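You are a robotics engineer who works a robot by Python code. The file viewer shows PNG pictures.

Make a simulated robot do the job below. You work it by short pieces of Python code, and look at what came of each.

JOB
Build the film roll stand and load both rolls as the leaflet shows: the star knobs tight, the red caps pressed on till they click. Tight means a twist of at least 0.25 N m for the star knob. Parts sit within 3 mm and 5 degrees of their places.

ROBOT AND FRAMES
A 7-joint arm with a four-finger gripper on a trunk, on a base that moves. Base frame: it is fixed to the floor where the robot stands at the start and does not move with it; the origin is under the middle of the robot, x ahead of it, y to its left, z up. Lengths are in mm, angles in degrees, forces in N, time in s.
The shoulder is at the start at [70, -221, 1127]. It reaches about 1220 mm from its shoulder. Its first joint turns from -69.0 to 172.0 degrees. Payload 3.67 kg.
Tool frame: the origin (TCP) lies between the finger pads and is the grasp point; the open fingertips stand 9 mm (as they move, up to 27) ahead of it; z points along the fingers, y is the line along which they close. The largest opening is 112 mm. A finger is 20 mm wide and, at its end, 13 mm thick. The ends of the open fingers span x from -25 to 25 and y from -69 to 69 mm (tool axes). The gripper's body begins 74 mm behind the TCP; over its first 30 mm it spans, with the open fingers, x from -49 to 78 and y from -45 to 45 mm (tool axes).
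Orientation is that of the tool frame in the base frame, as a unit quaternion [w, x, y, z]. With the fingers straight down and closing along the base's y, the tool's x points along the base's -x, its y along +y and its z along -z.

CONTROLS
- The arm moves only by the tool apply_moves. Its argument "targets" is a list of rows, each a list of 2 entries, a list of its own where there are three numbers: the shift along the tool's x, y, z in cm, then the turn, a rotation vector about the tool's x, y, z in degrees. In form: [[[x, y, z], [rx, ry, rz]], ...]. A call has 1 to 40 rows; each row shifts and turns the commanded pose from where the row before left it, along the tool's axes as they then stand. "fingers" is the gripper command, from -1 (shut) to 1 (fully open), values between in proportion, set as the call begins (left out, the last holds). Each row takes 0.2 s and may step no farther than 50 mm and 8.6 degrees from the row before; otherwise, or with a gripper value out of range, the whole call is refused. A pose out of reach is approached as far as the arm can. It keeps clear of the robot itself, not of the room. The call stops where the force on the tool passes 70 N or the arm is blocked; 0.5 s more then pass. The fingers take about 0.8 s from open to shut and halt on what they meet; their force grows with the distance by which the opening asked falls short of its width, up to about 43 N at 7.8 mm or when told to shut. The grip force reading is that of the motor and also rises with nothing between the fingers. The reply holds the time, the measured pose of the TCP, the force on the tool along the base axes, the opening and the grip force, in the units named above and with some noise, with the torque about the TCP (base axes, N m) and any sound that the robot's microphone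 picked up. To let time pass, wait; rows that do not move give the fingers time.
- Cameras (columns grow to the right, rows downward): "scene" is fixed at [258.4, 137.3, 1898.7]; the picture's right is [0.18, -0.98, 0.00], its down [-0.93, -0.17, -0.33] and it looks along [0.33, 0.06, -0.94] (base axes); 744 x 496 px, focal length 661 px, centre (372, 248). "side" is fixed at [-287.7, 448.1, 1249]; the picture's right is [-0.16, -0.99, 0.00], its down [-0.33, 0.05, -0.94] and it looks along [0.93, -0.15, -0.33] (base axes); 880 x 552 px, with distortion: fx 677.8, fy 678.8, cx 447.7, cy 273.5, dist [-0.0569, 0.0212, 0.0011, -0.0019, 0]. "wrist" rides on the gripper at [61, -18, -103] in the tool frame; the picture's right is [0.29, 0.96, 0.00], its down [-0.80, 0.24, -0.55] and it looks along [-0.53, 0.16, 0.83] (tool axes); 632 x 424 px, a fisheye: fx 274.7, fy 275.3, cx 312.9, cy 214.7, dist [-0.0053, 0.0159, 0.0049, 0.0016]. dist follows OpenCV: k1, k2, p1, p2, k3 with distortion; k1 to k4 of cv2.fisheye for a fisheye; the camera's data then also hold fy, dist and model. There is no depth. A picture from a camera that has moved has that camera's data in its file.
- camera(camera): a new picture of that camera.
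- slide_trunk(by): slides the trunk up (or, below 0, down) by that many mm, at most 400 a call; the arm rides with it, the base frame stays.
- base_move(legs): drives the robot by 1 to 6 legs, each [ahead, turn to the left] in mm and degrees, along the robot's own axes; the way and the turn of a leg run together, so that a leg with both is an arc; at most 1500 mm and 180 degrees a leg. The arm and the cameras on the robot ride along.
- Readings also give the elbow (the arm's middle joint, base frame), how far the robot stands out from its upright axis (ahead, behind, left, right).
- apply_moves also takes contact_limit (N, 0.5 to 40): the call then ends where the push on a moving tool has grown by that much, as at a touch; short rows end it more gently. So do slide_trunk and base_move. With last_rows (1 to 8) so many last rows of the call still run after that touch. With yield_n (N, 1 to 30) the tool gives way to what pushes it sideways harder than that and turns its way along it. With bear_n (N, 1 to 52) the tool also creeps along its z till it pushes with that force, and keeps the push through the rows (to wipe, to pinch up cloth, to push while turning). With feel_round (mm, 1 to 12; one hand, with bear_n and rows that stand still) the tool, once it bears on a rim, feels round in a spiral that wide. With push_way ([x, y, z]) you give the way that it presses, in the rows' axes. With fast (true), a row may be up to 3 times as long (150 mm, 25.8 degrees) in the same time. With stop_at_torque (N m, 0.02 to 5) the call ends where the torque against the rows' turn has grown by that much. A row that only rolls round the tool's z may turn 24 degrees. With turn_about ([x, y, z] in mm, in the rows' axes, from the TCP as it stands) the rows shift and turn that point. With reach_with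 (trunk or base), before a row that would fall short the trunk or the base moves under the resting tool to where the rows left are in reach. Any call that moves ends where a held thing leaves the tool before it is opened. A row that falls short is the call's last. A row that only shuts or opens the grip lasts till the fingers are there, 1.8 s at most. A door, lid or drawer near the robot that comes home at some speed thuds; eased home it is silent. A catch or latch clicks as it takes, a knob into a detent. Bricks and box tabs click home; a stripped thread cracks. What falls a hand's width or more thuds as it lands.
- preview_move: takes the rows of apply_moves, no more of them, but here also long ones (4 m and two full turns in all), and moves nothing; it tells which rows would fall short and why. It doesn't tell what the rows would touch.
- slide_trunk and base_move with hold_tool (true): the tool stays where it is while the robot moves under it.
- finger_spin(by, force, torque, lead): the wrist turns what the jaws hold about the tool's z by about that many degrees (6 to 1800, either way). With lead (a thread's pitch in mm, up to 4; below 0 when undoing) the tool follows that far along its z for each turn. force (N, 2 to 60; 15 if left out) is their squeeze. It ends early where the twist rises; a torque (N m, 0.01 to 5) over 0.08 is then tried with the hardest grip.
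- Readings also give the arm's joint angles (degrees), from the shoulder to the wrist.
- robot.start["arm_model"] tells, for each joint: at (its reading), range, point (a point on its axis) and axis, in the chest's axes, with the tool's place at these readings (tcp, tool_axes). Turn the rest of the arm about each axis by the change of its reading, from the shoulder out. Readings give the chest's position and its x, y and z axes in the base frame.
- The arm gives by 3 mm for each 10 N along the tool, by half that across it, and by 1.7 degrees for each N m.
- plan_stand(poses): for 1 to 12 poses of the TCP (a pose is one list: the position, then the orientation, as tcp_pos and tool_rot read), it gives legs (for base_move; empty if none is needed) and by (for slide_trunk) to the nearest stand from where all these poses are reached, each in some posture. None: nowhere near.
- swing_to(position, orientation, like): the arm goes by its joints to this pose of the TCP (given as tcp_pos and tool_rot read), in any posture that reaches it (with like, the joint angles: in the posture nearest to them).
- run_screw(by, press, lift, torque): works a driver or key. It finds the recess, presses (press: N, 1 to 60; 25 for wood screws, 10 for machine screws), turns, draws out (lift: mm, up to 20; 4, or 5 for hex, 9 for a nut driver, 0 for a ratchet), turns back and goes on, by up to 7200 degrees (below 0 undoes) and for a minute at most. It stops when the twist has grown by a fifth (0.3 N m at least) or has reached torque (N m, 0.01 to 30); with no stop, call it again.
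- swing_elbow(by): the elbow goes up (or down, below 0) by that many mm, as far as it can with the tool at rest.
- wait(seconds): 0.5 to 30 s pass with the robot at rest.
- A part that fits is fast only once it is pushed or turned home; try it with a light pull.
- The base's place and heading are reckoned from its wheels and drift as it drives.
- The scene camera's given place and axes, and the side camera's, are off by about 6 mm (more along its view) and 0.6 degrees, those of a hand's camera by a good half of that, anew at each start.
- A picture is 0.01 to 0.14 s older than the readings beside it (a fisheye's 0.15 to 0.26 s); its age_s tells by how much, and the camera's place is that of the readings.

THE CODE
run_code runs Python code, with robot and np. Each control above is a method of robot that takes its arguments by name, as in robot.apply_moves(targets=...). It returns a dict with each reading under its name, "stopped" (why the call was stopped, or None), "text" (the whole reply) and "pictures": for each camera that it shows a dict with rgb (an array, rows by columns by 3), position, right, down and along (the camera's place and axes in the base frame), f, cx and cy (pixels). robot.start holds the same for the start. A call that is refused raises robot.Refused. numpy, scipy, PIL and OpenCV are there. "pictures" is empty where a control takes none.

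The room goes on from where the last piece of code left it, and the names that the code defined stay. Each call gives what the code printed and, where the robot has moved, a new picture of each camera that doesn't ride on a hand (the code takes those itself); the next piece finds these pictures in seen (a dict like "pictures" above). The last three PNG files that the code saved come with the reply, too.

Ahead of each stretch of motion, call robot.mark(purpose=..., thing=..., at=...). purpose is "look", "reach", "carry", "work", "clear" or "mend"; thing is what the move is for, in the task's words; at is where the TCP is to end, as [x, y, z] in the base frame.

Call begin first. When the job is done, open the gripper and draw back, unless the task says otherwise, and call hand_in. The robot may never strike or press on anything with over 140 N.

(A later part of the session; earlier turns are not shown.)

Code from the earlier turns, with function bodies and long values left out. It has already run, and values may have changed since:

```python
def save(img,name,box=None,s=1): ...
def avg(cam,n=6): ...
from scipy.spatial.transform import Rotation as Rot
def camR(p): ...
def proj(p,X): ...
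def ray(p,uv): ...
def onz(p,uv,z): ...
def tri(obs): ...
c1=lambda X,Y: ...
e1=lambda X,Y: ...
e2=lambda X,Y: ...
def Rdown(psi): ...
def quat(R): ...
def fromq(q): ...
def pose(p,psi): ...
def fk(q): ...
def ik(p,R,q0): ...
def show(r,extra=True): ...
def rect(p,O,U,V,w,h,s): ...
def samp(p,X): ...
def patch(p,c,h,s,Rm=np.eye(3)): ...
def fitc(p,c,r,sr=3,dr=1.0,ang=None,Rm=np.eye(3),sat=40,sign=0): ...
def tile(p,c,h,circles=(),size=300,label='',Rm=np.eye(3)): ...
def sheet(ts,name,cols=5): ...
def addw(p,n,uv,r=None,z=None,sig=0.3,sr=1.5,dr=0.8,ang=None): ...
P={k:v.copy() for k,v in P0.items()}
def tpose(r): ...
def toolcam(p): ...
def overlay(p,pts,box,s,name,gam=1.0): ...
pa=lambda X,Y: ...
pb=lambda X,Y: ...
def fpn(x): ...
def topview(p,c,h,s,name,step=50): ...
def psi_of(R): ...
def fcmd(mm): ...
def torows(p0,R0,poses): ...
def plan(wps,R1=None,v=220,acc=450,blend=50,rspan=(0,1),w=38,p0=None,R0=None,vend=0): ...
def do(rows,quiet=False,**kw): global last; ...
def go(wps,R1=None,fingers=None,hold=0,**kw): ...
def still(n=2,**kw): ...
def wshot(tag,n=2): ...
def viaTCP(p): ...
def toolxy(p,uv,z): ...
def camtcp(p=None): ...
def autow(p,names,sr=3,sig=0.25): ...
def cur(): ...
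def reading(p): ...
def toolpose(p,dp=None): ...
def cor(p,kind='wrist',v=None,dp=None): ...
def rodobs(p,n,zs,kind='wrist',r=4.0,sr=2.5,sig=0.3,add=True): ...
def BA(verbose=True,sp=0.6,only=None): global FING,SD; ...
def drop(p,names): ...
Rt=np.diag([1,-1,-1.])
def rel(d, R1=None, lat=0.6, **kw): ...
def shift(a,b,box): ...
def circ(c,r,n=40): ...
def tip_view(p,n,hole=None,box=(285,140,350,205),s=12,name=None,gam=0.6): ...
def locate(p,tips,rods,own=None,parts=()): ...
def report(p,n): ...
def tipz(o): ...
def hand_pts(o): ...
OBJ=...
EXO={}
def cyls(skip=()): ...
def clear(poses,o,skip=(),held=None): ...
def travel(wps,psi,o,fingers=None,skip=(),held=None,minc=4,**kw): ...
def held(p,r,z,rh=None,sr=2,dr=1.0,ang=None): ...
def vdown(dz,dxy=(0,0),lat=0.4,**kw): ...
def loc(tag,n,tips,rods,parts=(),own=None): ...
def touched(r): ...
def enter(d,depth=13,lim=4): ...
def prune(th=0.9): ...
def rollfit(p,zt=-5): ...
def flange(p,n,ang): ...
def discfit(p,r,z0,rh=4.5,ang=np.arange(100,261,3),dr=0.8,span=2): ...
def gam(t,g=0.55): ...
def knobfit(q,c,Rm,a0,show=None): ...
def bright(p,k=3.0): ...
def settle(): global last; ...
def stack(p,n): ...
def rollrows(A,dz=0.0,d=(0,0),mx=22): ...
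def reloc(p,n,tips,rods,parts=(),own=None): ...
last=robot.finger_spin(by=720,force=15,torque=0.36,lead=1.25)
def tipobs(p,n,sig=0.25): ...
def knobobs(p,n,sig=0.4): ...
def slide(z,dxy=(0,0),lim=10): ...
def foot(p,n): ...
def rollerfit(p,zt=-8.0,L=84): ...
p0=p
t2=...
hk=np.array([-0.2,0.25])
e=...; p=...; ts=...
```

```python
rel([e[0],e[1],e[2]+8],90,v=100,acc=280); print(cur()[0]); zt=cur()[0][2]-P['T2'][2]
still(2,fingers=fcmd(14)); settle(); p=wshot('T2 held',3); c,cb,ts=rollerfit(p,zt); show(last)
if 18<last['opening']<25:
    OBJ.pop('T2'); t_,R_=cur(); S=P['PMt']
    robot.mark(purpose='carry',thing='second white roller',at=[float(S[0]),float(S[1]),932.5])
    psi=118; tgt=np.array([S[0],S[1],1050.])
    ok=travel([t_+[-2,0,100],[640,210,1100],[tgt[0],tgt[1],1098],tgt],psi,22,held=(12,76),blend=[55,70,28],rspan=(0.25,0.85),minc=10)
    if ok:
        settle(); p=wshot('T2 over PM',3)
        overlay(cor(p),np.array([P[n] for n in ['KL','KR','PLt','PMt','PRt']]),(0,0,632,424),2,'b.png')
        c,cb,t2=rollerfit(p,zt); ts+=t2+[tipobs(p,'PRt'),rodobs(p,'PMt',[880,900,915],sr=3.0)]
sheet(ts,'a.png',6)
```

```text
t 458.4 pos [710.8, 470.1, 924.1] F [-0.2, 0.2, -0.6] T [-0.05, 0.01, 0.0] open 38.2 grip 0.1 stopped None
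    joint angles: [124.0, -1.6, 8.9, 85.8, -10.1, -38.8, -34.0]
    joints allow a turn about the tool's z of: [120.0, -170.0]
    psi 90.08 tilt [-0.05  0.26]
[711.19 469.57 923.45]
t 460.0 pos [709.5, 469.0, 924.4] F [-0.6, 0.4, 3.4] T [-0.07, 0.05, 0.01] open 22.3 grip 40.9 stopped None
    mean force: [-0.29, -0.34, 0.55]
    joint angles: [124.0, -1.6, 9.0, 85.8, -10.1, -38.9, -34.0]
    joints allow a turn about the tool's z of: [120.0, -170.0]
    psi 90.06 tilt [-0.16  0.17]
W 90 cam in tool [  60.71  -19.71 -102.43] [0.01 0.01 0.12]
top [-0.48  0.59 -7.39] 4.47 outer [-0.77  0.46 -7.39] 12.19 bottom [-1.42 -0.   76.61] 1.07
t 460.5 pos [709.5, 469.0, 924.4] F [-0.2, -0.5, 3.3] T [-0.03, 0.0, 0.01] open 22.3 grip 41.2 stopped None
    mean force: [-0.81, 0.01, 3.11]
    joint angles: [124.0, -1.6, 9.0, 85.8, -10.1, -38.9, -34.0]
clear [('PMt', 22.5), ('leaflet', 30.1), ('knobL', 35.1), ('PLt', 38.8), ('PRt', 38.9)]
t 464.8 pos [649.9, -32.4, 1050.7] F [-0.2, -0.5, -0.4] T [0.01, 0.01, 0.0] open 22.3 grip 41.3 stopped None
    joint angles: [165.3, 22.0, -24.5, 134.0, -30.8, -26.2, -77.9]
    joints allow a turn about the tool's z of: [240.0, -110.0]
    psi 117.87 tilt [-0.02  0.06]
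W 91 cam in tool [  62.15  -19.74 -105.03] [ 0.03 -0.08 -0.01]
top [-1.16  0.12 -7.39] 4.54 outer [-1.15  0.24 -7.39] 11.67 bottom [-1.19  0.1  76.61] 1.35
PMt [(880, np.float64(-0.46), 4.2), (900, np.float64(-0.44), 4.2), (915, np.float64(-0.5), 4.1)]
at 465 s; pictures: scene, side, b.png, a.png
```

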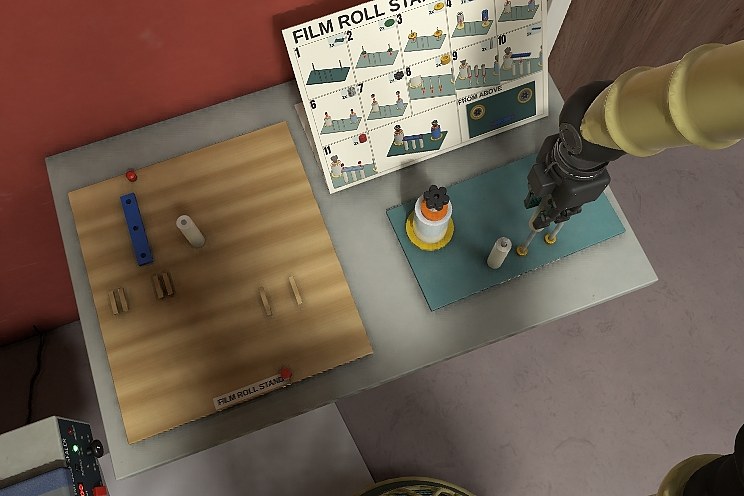

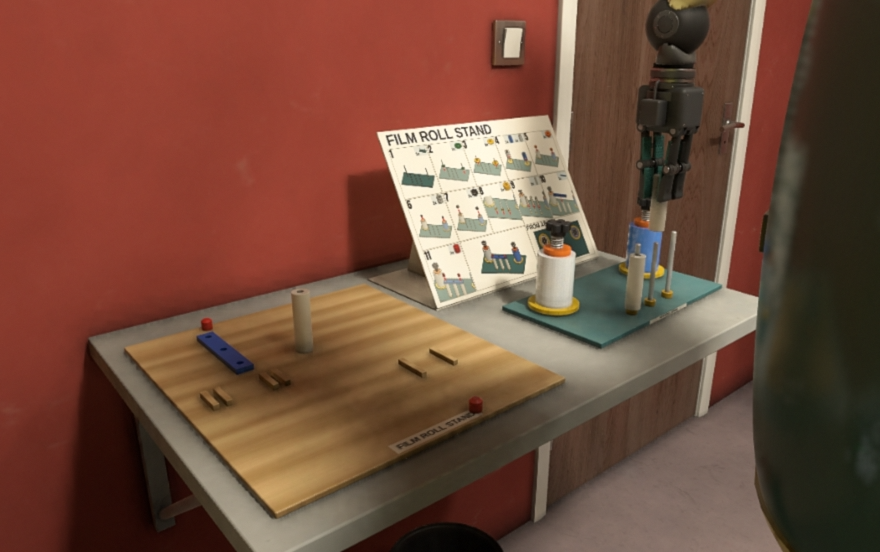

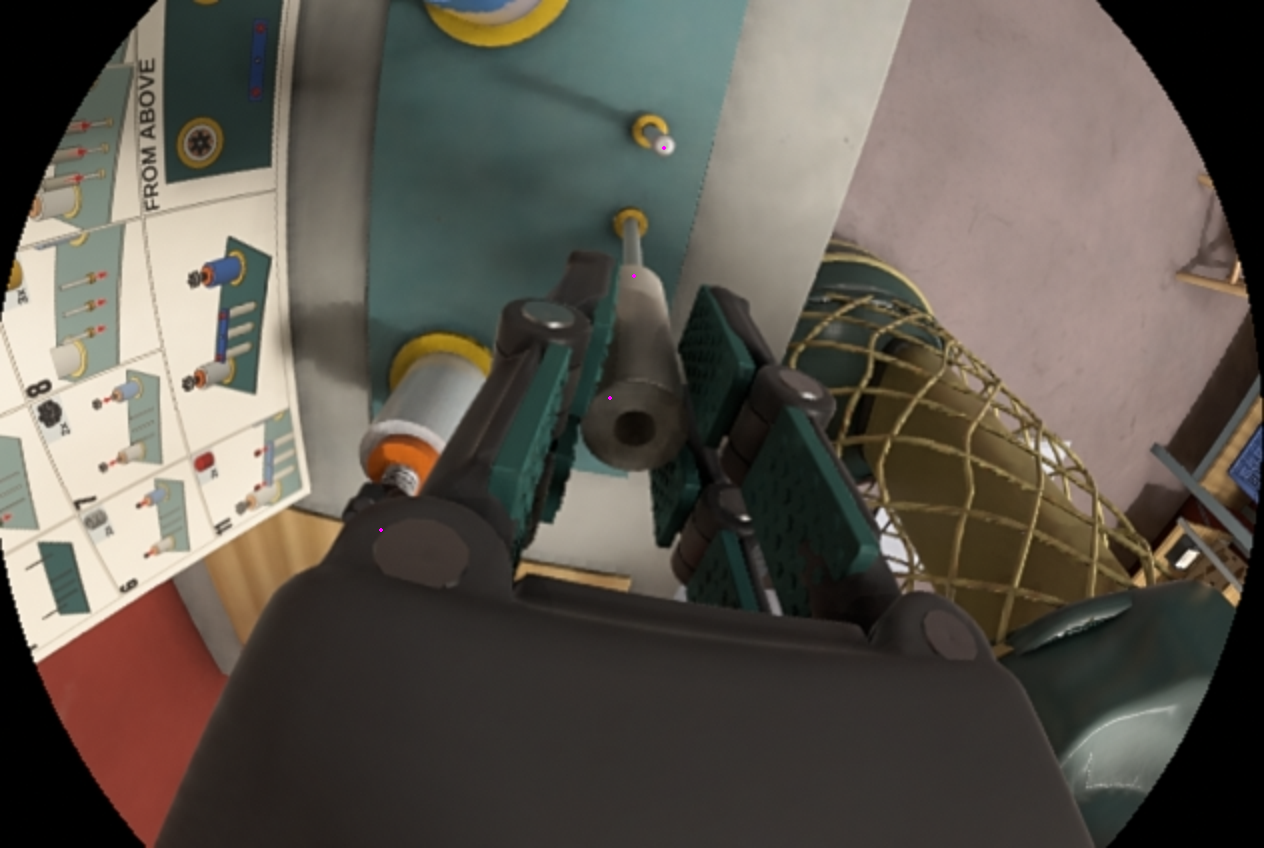

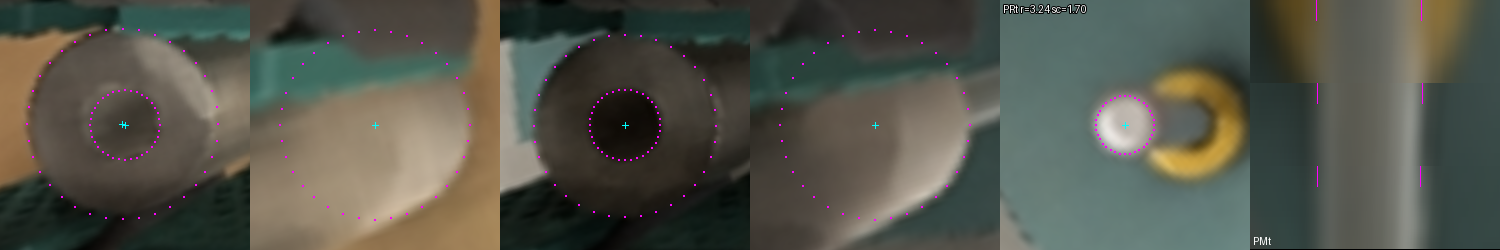

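```python
BA(False,sp=1.0); e=report(p,'PMt'); hk=np.array([-1.2,-0.1])
vdown(e[2]-82,e[:2]-hk,v=50,acc=150); settle()
p=wshot('T2 over PM b',3); ts=[tipobs(p,'PRt'),rodobs(p,'PMt',[875,888,900],sr=3.0)]; BA(False,sp=1.0); e=report(p,'PMt'); c,cb,t2=rollerfit(p,zt); sheet(ts+t2,'a.png',7)
if np.linalg.norm(e[:2]-hk)<1.8:
    r=enter(e[:2]-hk,depth=15,lim=4); print(cur()[0])
```

```text
chi2/n 0.53 wrist [-2.14  1.07 -3.73 -0.05  0.15 -0.41] sd [0.12 0.26 0.45 0.02 0.03 0.03] cam in tool [  61.51  -20.39 -107.19]
PMt in tool [ 0.72  0.92 98.92] tool [ 651.06  -32.51 1050.36] tilt [-0.13 -0.01]
t 466.4 pos [648.7, -35.5, 1033.4] F [0.8, -0.5, 0.7] T [0.03, 0.0, 0.01] open 22.3 grip 41.0 stopped None
    joint angles: [163.2, 22.3, -24.7, 134.3, -31.5, -23.8, -77.5]
    joints allow a turn about the tool's z of: [270.0, -110.0]
    psi 117.88 tilt [0.   0.01]
W 92 cam in tool [  60.16  -20.68 -102.82] [-0.16 -0.17 -0.03]
PMt [(875, np.float64(-0.64), 4.0), (888, np.float64(-1.06), 4.2), (900, np.float64(-0.76), 4.2)]
chi2/n 0.53 wrist [-2.16  1.06 -3.72 -0.05  0.14 -0.41] sd [0.12 0.26 0.45 0.02 0.03 0.03] cam in tool [  61.5   -20.41 -107.18]
PMt in tool [-0.8  -1.08 81.14] tool [ 649.82  -34.76 1032.58] tilt [-0.04 -0.02]
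top [-1.16  0.12 -7.39] 4.54 outer [-1.16  0.21 -7.39] 11.68 bottom [-1.2   0.08 76.61] 1.4
t 468.9 pos [650.0, -34.8, 1017.7] F [0.7, -0.1, 0.1] T [-0.02, 0.01, -0.02] open 22.3 grip 41.6 stopped None
    joint angles: [161.1, 22.6, -24.7, 134.2, -32.0, -21.8, -77.2]
    joints allow a turn about the tool's z of: [310.0, -120.0]
    psi 117.91 tilt [-0.05  0.02]
[ 650.76  -35.09 1017.14]
at 469 s; pictures: scene, side, a.png
```

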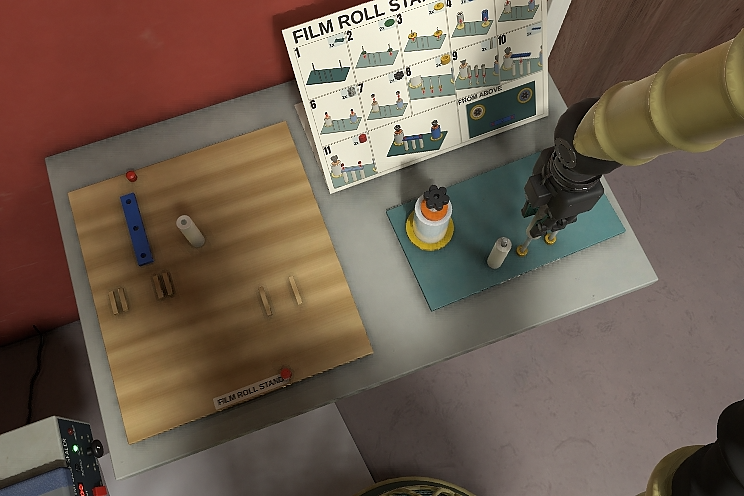

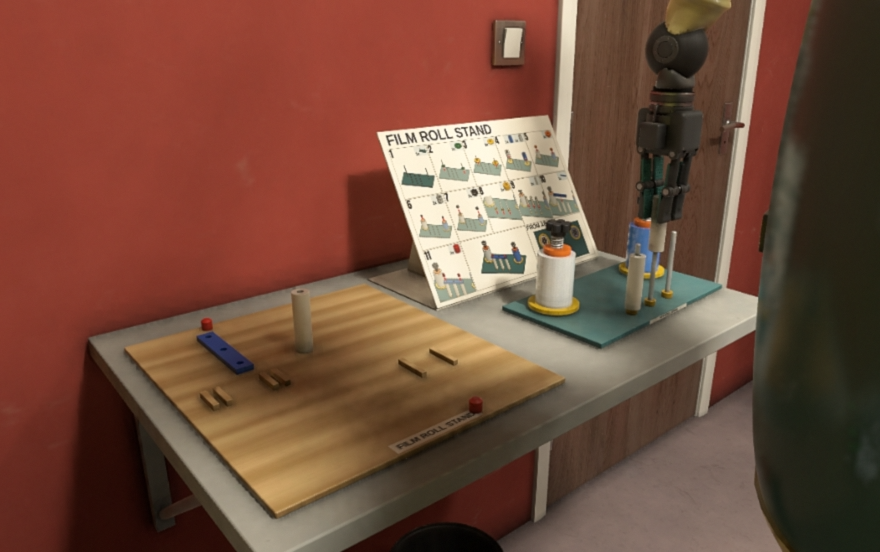

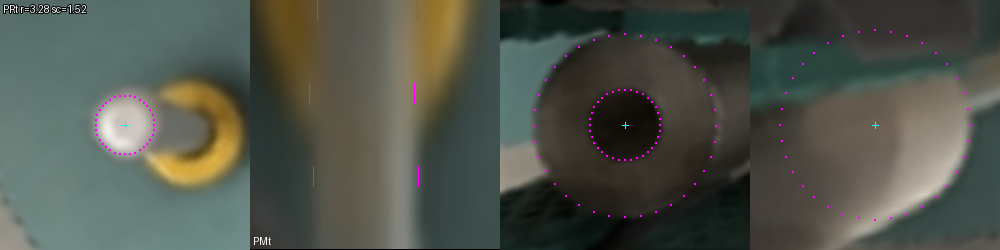

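```python
t_,R_=cur(); r=go([[t_[0]+0.1,t_[1]+0.3,931]],None,v=60,acc=200,contact_limit=7); print(cur()[0])
if cur()[0][2]<936:
    robot.mark(purpose='clear',thing='second white roller',at=[650.,-34.,1020.])
    still(2,fingers=fcmd(38)); EXO['rolM']=(P['PMt'][:2].copy(),12,941)
    t_,R_=cur(); K=P['T1']
    robot.mark(purpose='reach',thing='third white roller',at=[float(K[0]),float(K[1]),923.0])
    ok=travel([t_+[0,0,112],[K[0]+5,K[1]-40,1038],[K[0],K[1],K[2]+48]],112,38,skip=['T1'],blend=[45,45],rspan=(0.12,0.7),minc=5)
    if ok:
        settle(); p=wshot('T1 hover',3); save(p['rgb'],'b.png',None,2)
        ts=autow(p,['T1','B1','B2','B3']); sheet(ts,'a.png',6)
```

```text
t 473.0 pos [651.3, -35.4, 935.1] F [-0.4, -0.4, 1.4] T [0.07, -0.01, -0.02] open 22.3 grip 41.4 stopped stopped in row 9: the force on the tool changed by as much as was asked; the commanded pose now lies on the row's line, as far along as the tool got
    joint angles: [149.0, 23.4, -23.8, 133.3, -33.8, -10.8, -75.1]
    joints allow a turn about the tool's z of: [350.0, -130.0]
    stopped in row 9: the force on the tool changed by as much as was asked; the commanded pose now lies on the row's line, as far along as the tool got
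    psi 117.89 tilt [-0.08  0.08]
[651.52 -35.97 935.11]
t 473.8 pos [649.9, -35.2, 934.7] F [0.1, -0.4, 0.3] T [0.01, -0.03, 0.02] open 37.9 grip 0.0 stopped None
    mean force: [0.07, -0.16, 0.39]
    joint angles: [149.0, 23.4, -23.9, 133.4, -33.8, -10.7, -75.1]
    joints allow a turn about the tool's z of: [350.0, -130.0]
    psi 117.89 tilt [-0.1   0.07]
clear [('rolM', 6.1), ('PMt', 14.1), ('rolL', 19.8), ('PRt', 22.8), ('PLt', 27.6)]
t 478.5 pos [573.9, 502.2, 979.6] F [0.9, -0.3, -0.3] T [0.0, 0.0, -0.04] open 37.9 grip 0.0 stopped None
    joint angles: [133.2, -9.2, 15.0, 95.9, -8.1, -36.9, -46.7]
    joints allow a turn about the tool's z of: [40.0, -160.0]
    psi 111.86 tilt [0.17 0.11]
W 93 cam in tool [  61.78  -18.42 -101.76] [0.11 0.   0.01]
at 479 s; pictures: scene, side, b.png, a.png
```

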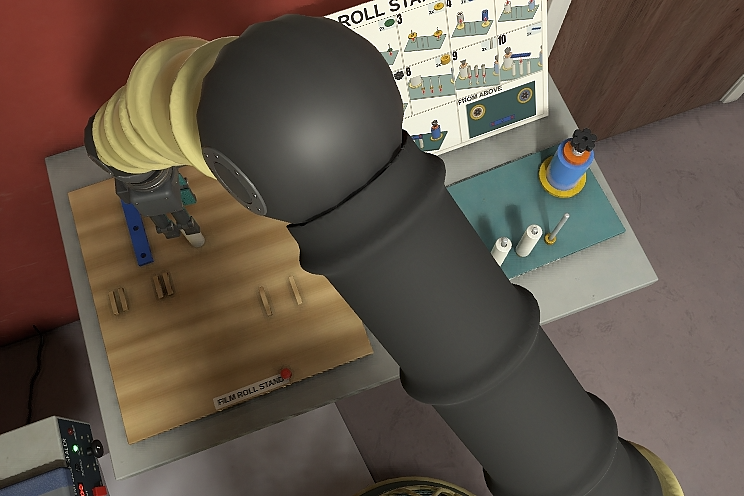

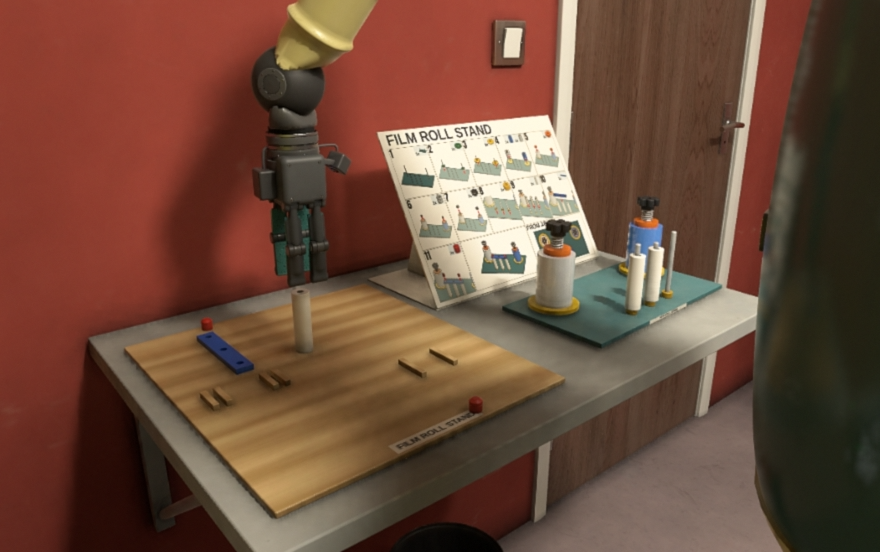

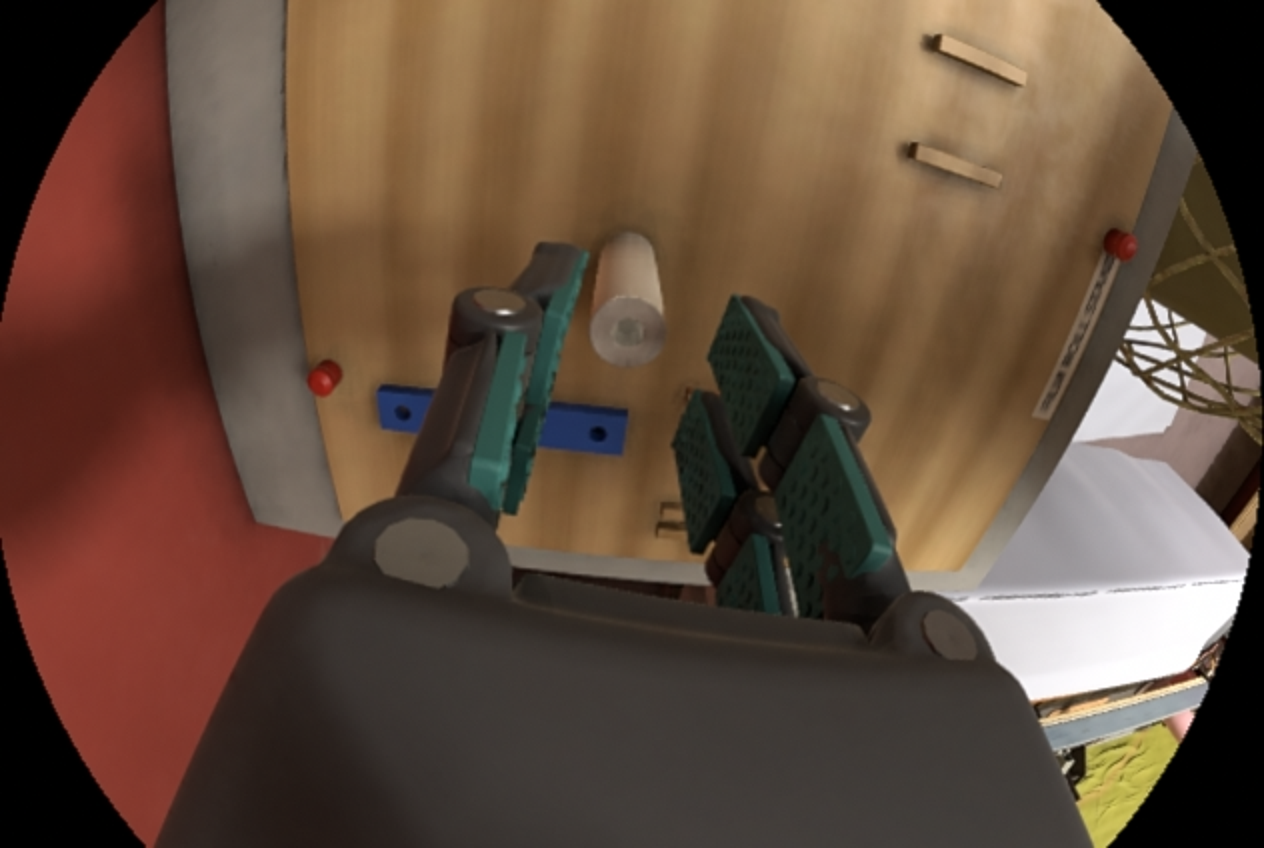

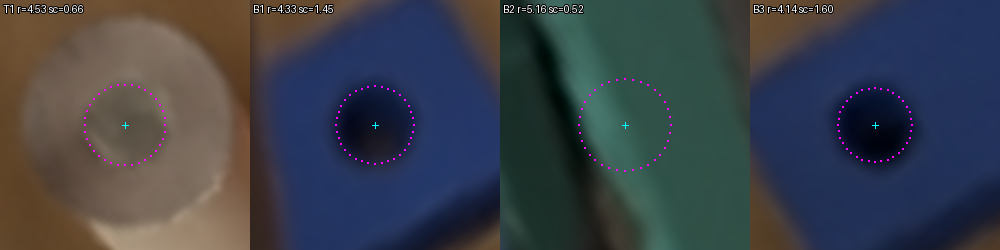

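```python
drop(p,['B2']); BA(False,sp=1.0); e=report(p,'T1')
rel([e[0],e[1],e[2]+8],112,v=100,acc=280); print(cur()[0]); zt=cur()[0][2]-P['T1'][2]
still(2,fingers=fcmd(14)); settle(); zt=(zt+cur()[0][2]-P['T1'][2])/2; p=wshot('T1 held',3); c,cb,ts=rollerfit(p,zt); show(last)
if 18<last['opening']<25:
    OBJ.pop('T1'); t_,R_=cur(); S=P['PRt']
    robot.mark(purpose='carry',thing='third white roller',at=[float(S[0]),float(S[1]),933.])
    psi=108; tgt=np.array([S[0],S[1],1057.])-Rdown(psi).apply([cb[0],0,0])
    ok=travel([t_+[0,0,85],[622,220,1100],[tgt[0],tgt[1],1100],tgt],psi,22,held=(12,76),blend=[55,70,25],rspan=(0.25,0.85),minc=10)
    if ok:
        settle(); p=wshot('T1 over PR',3)
        overlay(cor(p),np.array([P[n] for n in ['KL','KR','PLt','PMt','PRt']]),(0,0,632,424),2,'b.png')
        c,cb,t2=rollerfit(p,zt); ts+=t2+[knobobs(p,'KR'),rodobs(p,'PRt',[885,900,915],sr=3.0)]
sheet(ts,'a.png',6)
```

```text
chi2/n 0.53 wrist [-2.18  1.04 -3.74 -0.04  0.13 -0.41] sd [0.12 0.26 0.45 0.02 0.03 0.03] cam in tool [  61.52  -20.44 -107.19]
T1 in tool [-2.47 -0.49 47.38] tool [574.43 502.06 978.09] tilt [0.11 0.1 ]
t 480.5 pos [572.2, 506.0, 923.4] F [-0.3, 0.4, 0.2] T [0.01, -0.02, -0.01] open 37.9 grip 0.0 stopped None
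    joint angles: [128.6, -11.0, 13.5, 94.7, -7.1, -33.2, -47.2]
    joints allow a turn about the tool's z of: [40.0, -160.0]
    psi 111.85 tilt [0.15 0.12]
[572.78 506.8  923.44]
t 481.2 pos [572.2, 506.0, 923.3] F [0.7, 0.6, 1.7] T [0.02, -0.02, -0.02] open 19.9 grip 24.9 stopped None
    mean force: [0.31, -0.02, 0.5]
    joint angles: [128.5, -11.1, 13.5, 94.5, -7.3, -33.5, -47.3]
    joints allow a turn about the tool's z of: [40.0, -160.0]
    psi 112.34 tilt [ 0.12 -0.16]
W 94 cam in tool [  62.05  -19.56 -104.64] [-0.19 -0.07 -0.18]
top [ 0.04  0.14 -7.09] 4.85 outer [ 0.32  0.77 -7.09] 12.37 bottom [-1.47  0.46 76.91] 0.96
t 481.7 pos [572.1, 505.7, 923.3] F [0.8, 0.0, -0.1] T [0.0, 0.06, 0.01] open 19.9 grip 25.0 stopped None
    mean force: [0.28, -0.01, 1.16]
    joint angles: [128.6, -11.1, 13.5, 94.6, -7.3, -33.5, -47.3]
clear [('PRt', 22.1), ('knobL', 35.9), ('SLt', 44.4), ('PMt', 47.6), ('rolM', 49.6)]
t 486.6 pos [678.5, -77.4, 1056.1] F [0.6, 0.2, -0.7] T [-0.01, -0.01, 0.0] open 19.9 grip 25.1 stopped None
    joint angles: [165.9, 22.1, -31.0, 131.1, -24.0, -27.1, -80.7]
    joints allow a turn about the tool's z of: [340.0, -100.0]
    psi 108.03 tilt [-0.02  0.07]
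W 95 cam in tool [  61.61  -19.12 -102.4 ] [-0.01  0.15  0.1 ]
top [-0.07  0.31 -7.09] 4.67 outer [ 0.12  0.12 -7.09] 12.33 bottom [-1.51  0.83 76.91] 1.22
PRt [(885, np.float64(0.66), 3.8), (900, np.float64(0.36), 4.0), (915, np.float64(0.44), 4.0)]
at 487 s; pictures: scene, side, b.png, a.png
```

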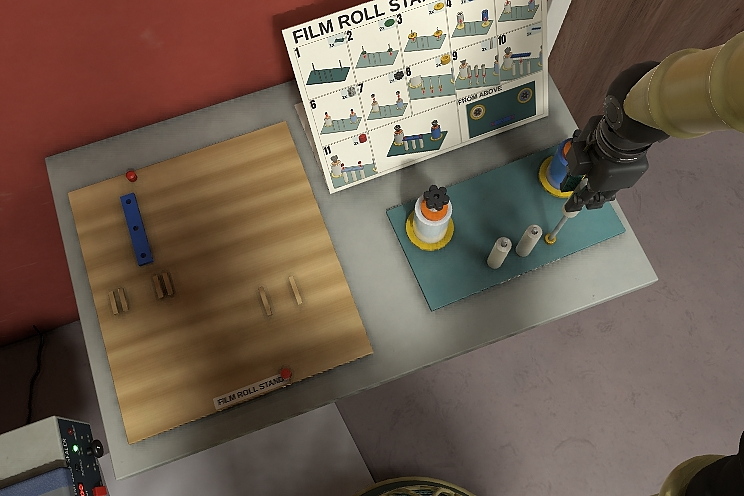

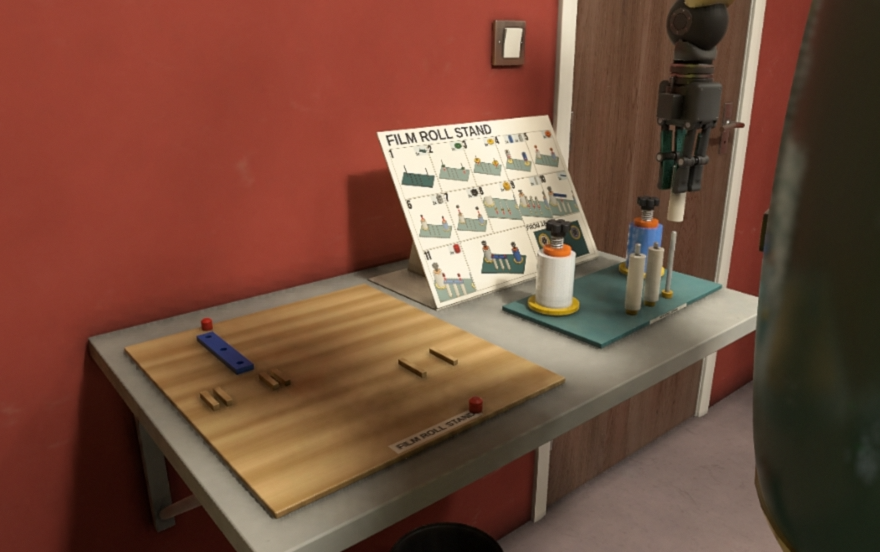

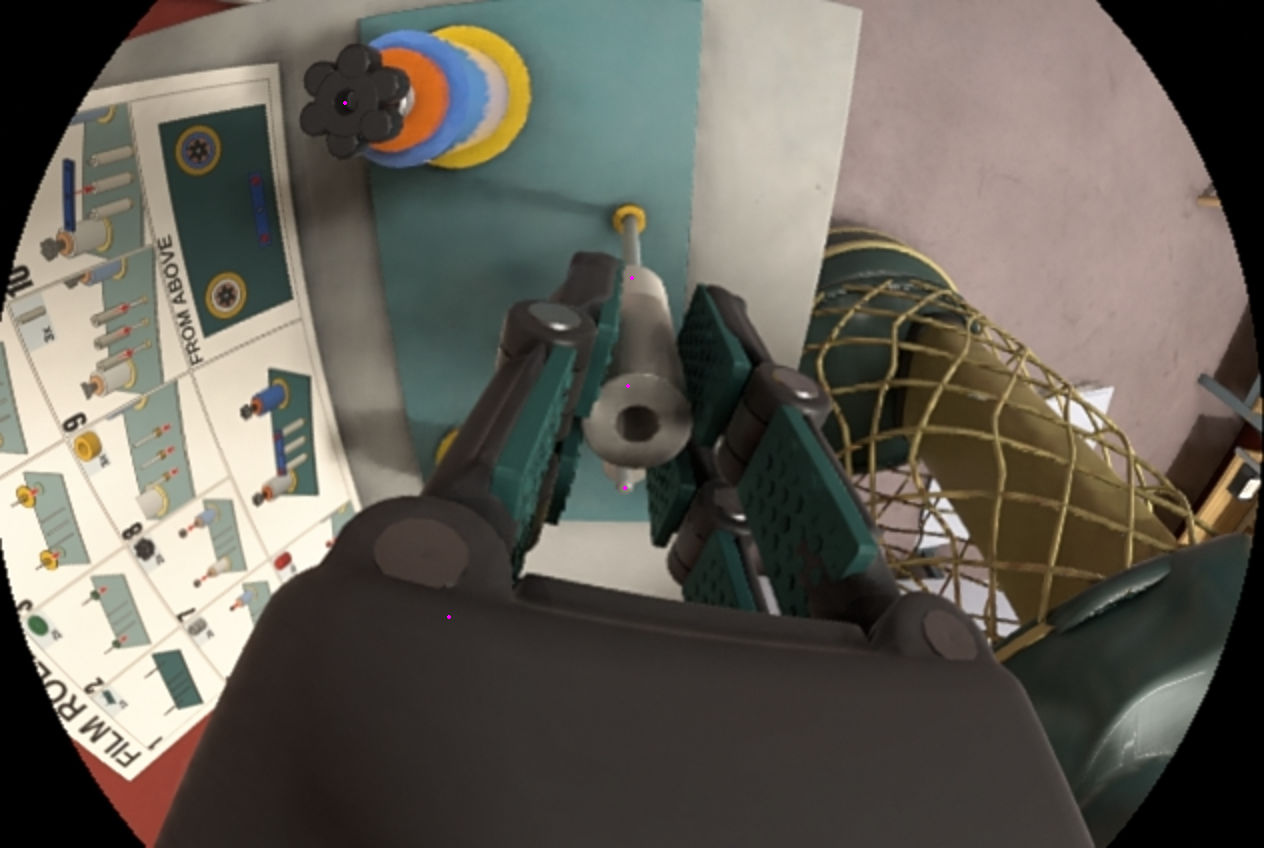

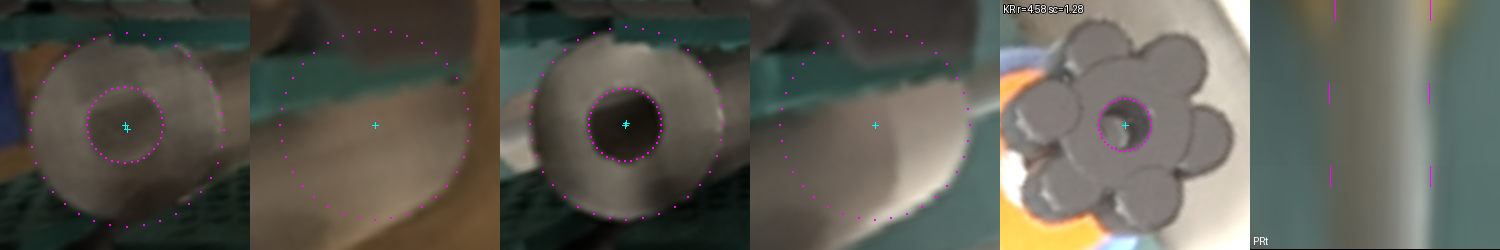

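```python
ts=[tipobs(p,'PLt',0.4)]; BA(False,sp=1.0); e=report(p,'PRt')
top=np.array([0.05,0.2,zt]); bot=np.array([-1.5,0.5,zt+84]); ax=(bot-top)/np.linalg.norm(bot-top)
tb,Rb=toolpose(p); t_,R_=cur()
Rfix=Rot.align_vectors([[0,0,1]],[ax])[0]; R1=Rdown(108)*Rfix
# hand's true pose is (tb,Rb); move so that the roller's foot ends 5.5 mm over the pin
want=P['PRt']+[0,0,5.5]-R1.apply(bot); d=want-tb; print(d)
go([t_+[d[0],d[1],d[2]*0.5],t_+d],R1,blend=4,v=40,acc=150,rspan=(0,0.6)); settle()
p=wshot('T1 over PR b',3); ts+=[knobobs(p,'KR'),tipobs(p,'PLt',0.4),rodobs(p,'PRt',[880,892,904],sr=3.0)]; BA(False,sp=1.0); e=report(p,'PRt'); c,cb,t2=rollerfit(p,zt); sheet(ts+t2,'a.png',7)
print('offset',e[:2]-(bot+ax*(e[2]-bot[2]))[:2])
overlay(cor(p),np.array([P['PRt']-[0,0,z] for z in (0,20,40,60,80,102.3)]+[P['PLt']]),(280,90,360,270),6,'b.png',0.7);
```

```text
chi2/n 0.53 wrist [-2.18  1.04 -3.74 -0.04  0.13 -0.41] sd [0.12 0.26 0.45 0.02 0.03 0.03] cam in tool [  61.52  -20.44 -107.19]
PRt in tool [-0.16  0.79 96.77] tool [ 679.36  -77.07 1055.69] tilt [-0.01  0.07]
[ -0.58   0.03 -14.35]
t 488.1 pos [677.0, -78.0, 1040.2] F [1.0, 0.4, -0.4] T [-0.03, -0.01, -0.01] open 19.9 grip 25.3 stopped None
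    joint angles: [163.6, 21.5, -30.8, 131.7, -24.5, -24.3, -79.8]
    joints allow a turn about the tool's z of: [340.0, -110.0]
    psi 108.05 tilt [ 0.6  -0.67]
W 96 cam in tool [  60.61  -19.04 -103.47] [-0.03  0.11 -0.05]
PRt [(880, np.float64(-2.44), 3.9), (892, np.float64(0.0), 4.2), (904, np.float64(0.6), 3.9)]
chi2/n 0.57 wrist [-2.19  1.04 -3.75 -0.04  0.13 -0.41] sd [0.12 0.26 0.44 0.02 0.03 0.03] cam in tool [  61.52  -20.45 -107.2 ]
PRt in tool [-0.97 -0.6  82.3 ] tool [ 677.42  -77.16 1041.2 ] tilt [ 0.59 -0.69]
top [-0.08  0.27 -7.09] 4.66 outer [ 0.1   0.15 -7.09] 12.34 bottom [-1.51  0.77 76.91] 1.17
offset [ 0.63 -1.12]
at 489 s; pictures: scene, side, a.png, b.png
```

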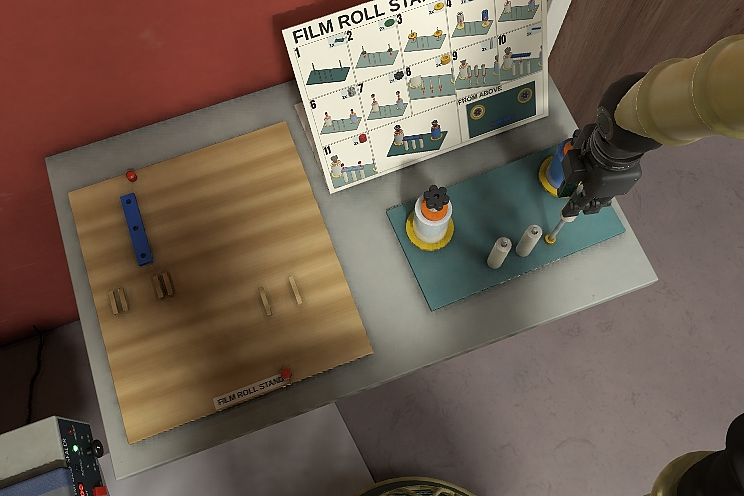

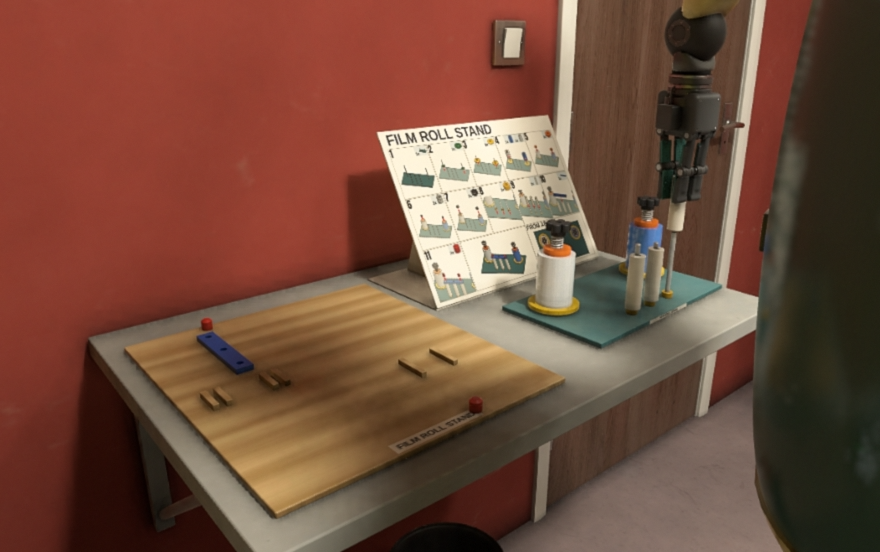

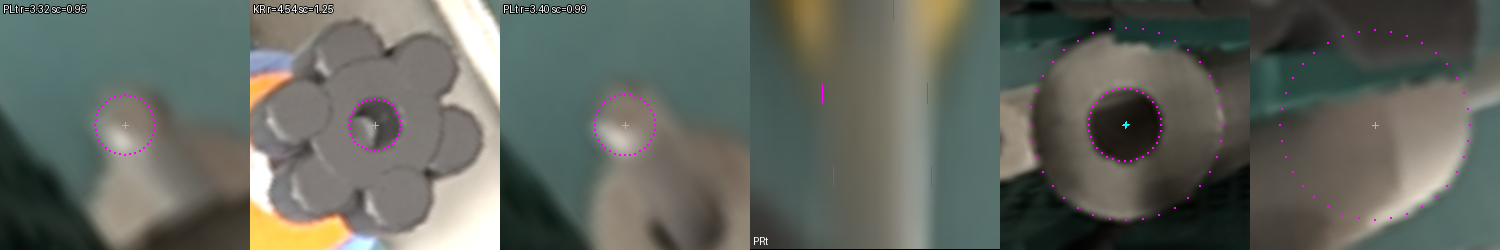

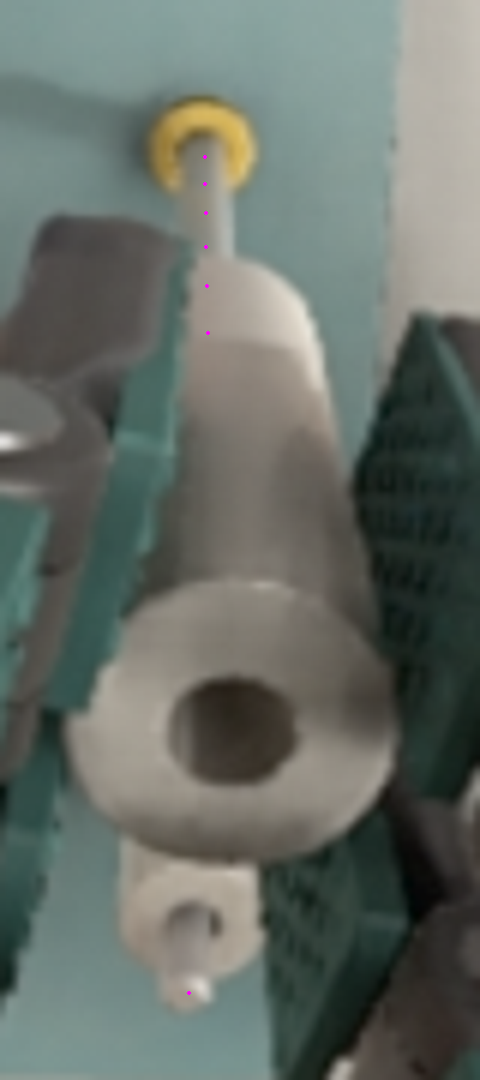

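```python
print(prune()); rodobs(p,'PRt',[898,906,914],sr=1.5); BA(False,sp=1.0); e=report(p,'PRt')
d=e[:2]-(bot+ax*(e[2]-bot[2]))[:2]; print(d)
if np.linalg.norm(d)<1.8:
    rows=[[[d[0]*0.07,d[1]*0.07,0.1],[0,0,0]],[[d[0]*0.03,d[1]*0.03,0.15],[0,0,0]]]+[[(ax*0.15).tolist(),[0,0,0]]]*2+[[(ax*0.25).tolist(),[0,0,0]]]*4
    r=do(rows,contact_limit=4); print(cur()[0])
```

```text
1
PRt [(898, np.float64(-0.1), 4.2), (906, np.float64(0.4), 3.9), (914, np.float64(0.44), 3.8)]
chi2/n 0.52 wrist [-2.19  1.04 -3.75 -0.04  0.13 -0.41] sd [0.12 0.26 0.44 0.02 0.03 0.03] cam in tool [  61.53  -20.45 -107.2 ]
PRt in tool [-0.88 -0.37 82.1 ] tool [ 677.59  -77.05 1041.01] tilt [ 0.6  -0.66]
[ 0.72 -0.89]
t 490.6 pos [679.0, -78.1, 1027.3] F [-0.2, 0.6, -0.1] T [0.01, 0.03, -0.02] open 19.9 grip 25.4 stopped None
    joint angles: [161.7, 22.1, -30.6, 131.5, -24.8, -22.7, -79.5]
    joints allow a turn about the tool's z of: [340.0, -120.0]
    psi 108.04 tilt [ 0.61 -0.7 ]
[ 679.67  -78.15 1026.2 ]
at 491 s; pictures: scene, side
```

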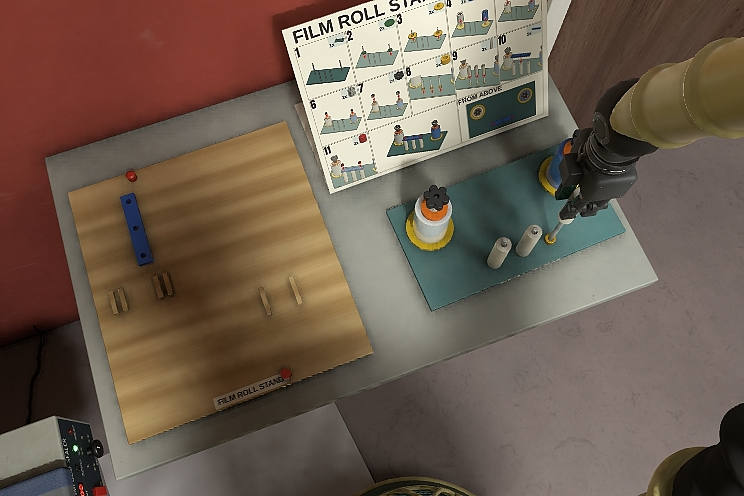

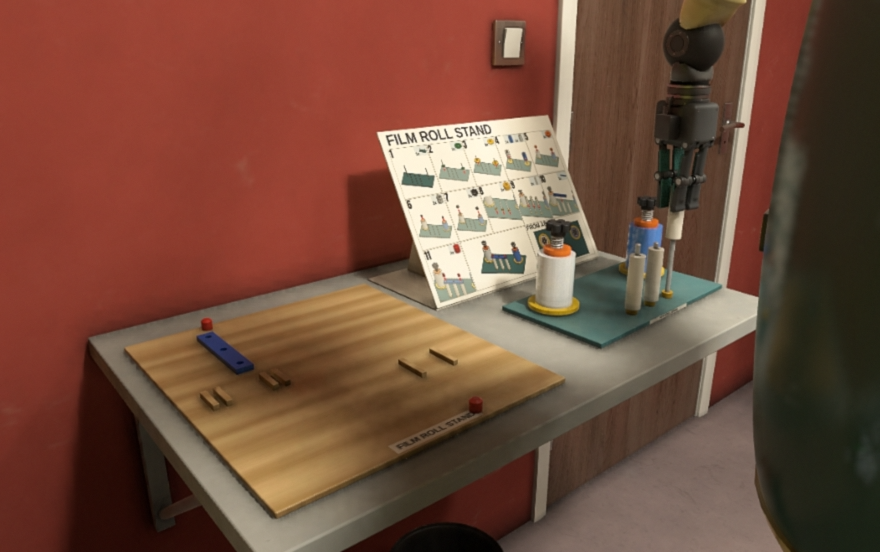

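```python
t_,R_=cur(); r=go([[t_[0]-0.3,t_[1]+0.2,930.5]],None,v=60,acc=200,contact_limit=7); print(cur()[0])
if cur()[0][2]<936:
    robot.mark(purpose='clear',thing='third white roller',at=[679.,-77.,1020.])
    still(2,fingers=fcmd(38)); EXO['rolR']=(P['PRt'][:2].copy(),12,941)
    t_,R_=cur(); K=P['B2']; v=P['B1']-P['B3']; ab=np.degrees(np.arctan2(v[1],v[0])); print(ab,np.linalg.norm(v))
    robot.mark(purpose='reach',thing='blue bar',at=[float(K[0]),float(K[1]),876.5])
    ok=travel([t_+[0,0,112],[635,150,1045],[K[0]+3,K[1]-20,985],[K[0],K[1],K[2]+48]],ab,38,skip=['B1','B2','B3'],blend=[45,90,50],rspan=(0.12,0.85),minc=5)
    if ok:
        settle(); p=wshot('bar hover',4); save(p['rgb'],'b.png',None,2)
        ts=autow(p,['B1','B2','B3']); sheet(ts,'a.png',6)
        ps=avg('side',6); save(ps['rgb'],'c.png',(600,220,700,330),7)
```

```text
t 495.1 pos [678.6, -77.5, 933.2] F [-0.3, 1.2, 2.1] T [-0.03, 0.07, -0.03] open 19.9 grip 24.8 stopped stopped in row 10: the force on the tool changed by as much as was asked; the commanded pose now lies on the row's line, as far along as the tool got
    joint angles: [149.4, 25.1, -28.8, 130.7, -26.4, -11.4, -77.5]
    joints allow a turn about the tool's z of: [340.0, -140.0]
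    stopped in row 10: the force on the tool changed by as much as was asked; the commanded pose now lies on the row's line, as far along as the tool got
    psi 107.97 tilt [ 0.59 -0.66]
[679.31 -77.1  933.4 ]
t 495.9 pos [679.0, -77.9, 932.8] F [0.2, 0.0, -0.2] T [0.0, 0.03, -0.01] open 38.0 grip 0.1 stopped None
    mean force: [0.11, 0.53, 0.5]
    joint angles: [149.4, 25.1, -28.8, 130.7, -26.4, -11.4, -77.6]
    joints allow a turn about the tool's z of: [340.0, -140.0]
    psi 107.97 tilt [ 0.5  -0.66]
30.888833571461706 103.76136468715964
clear [('rolR', 5.9), ('rolM', 13.2), ('PRt', 13.9), ('PMt', 21.0), ('knobL', 26.3)]
t 500.8 pos [574.0, 609.6, 896.4] F [-0.2, -0.5, -0.1] T [0.01, 0.01, 0.01] open 38.0 grip 0.0 stopped None
    joint angles: [119.6, -15.4, 14.3, 77.0, -8.0, -42.1, 37.4]
    joints allow a turn about the tool's z of: [50.0, -240.0]
    psi 30.74 tilt [ 0.1  -0.36]
W 97 cam in tool [  60.14  -18.68 -102.9 ] [-0.04  0.04  0.01]
at 501 s; pictures: scene, side, b.png, a.png, c.png
```

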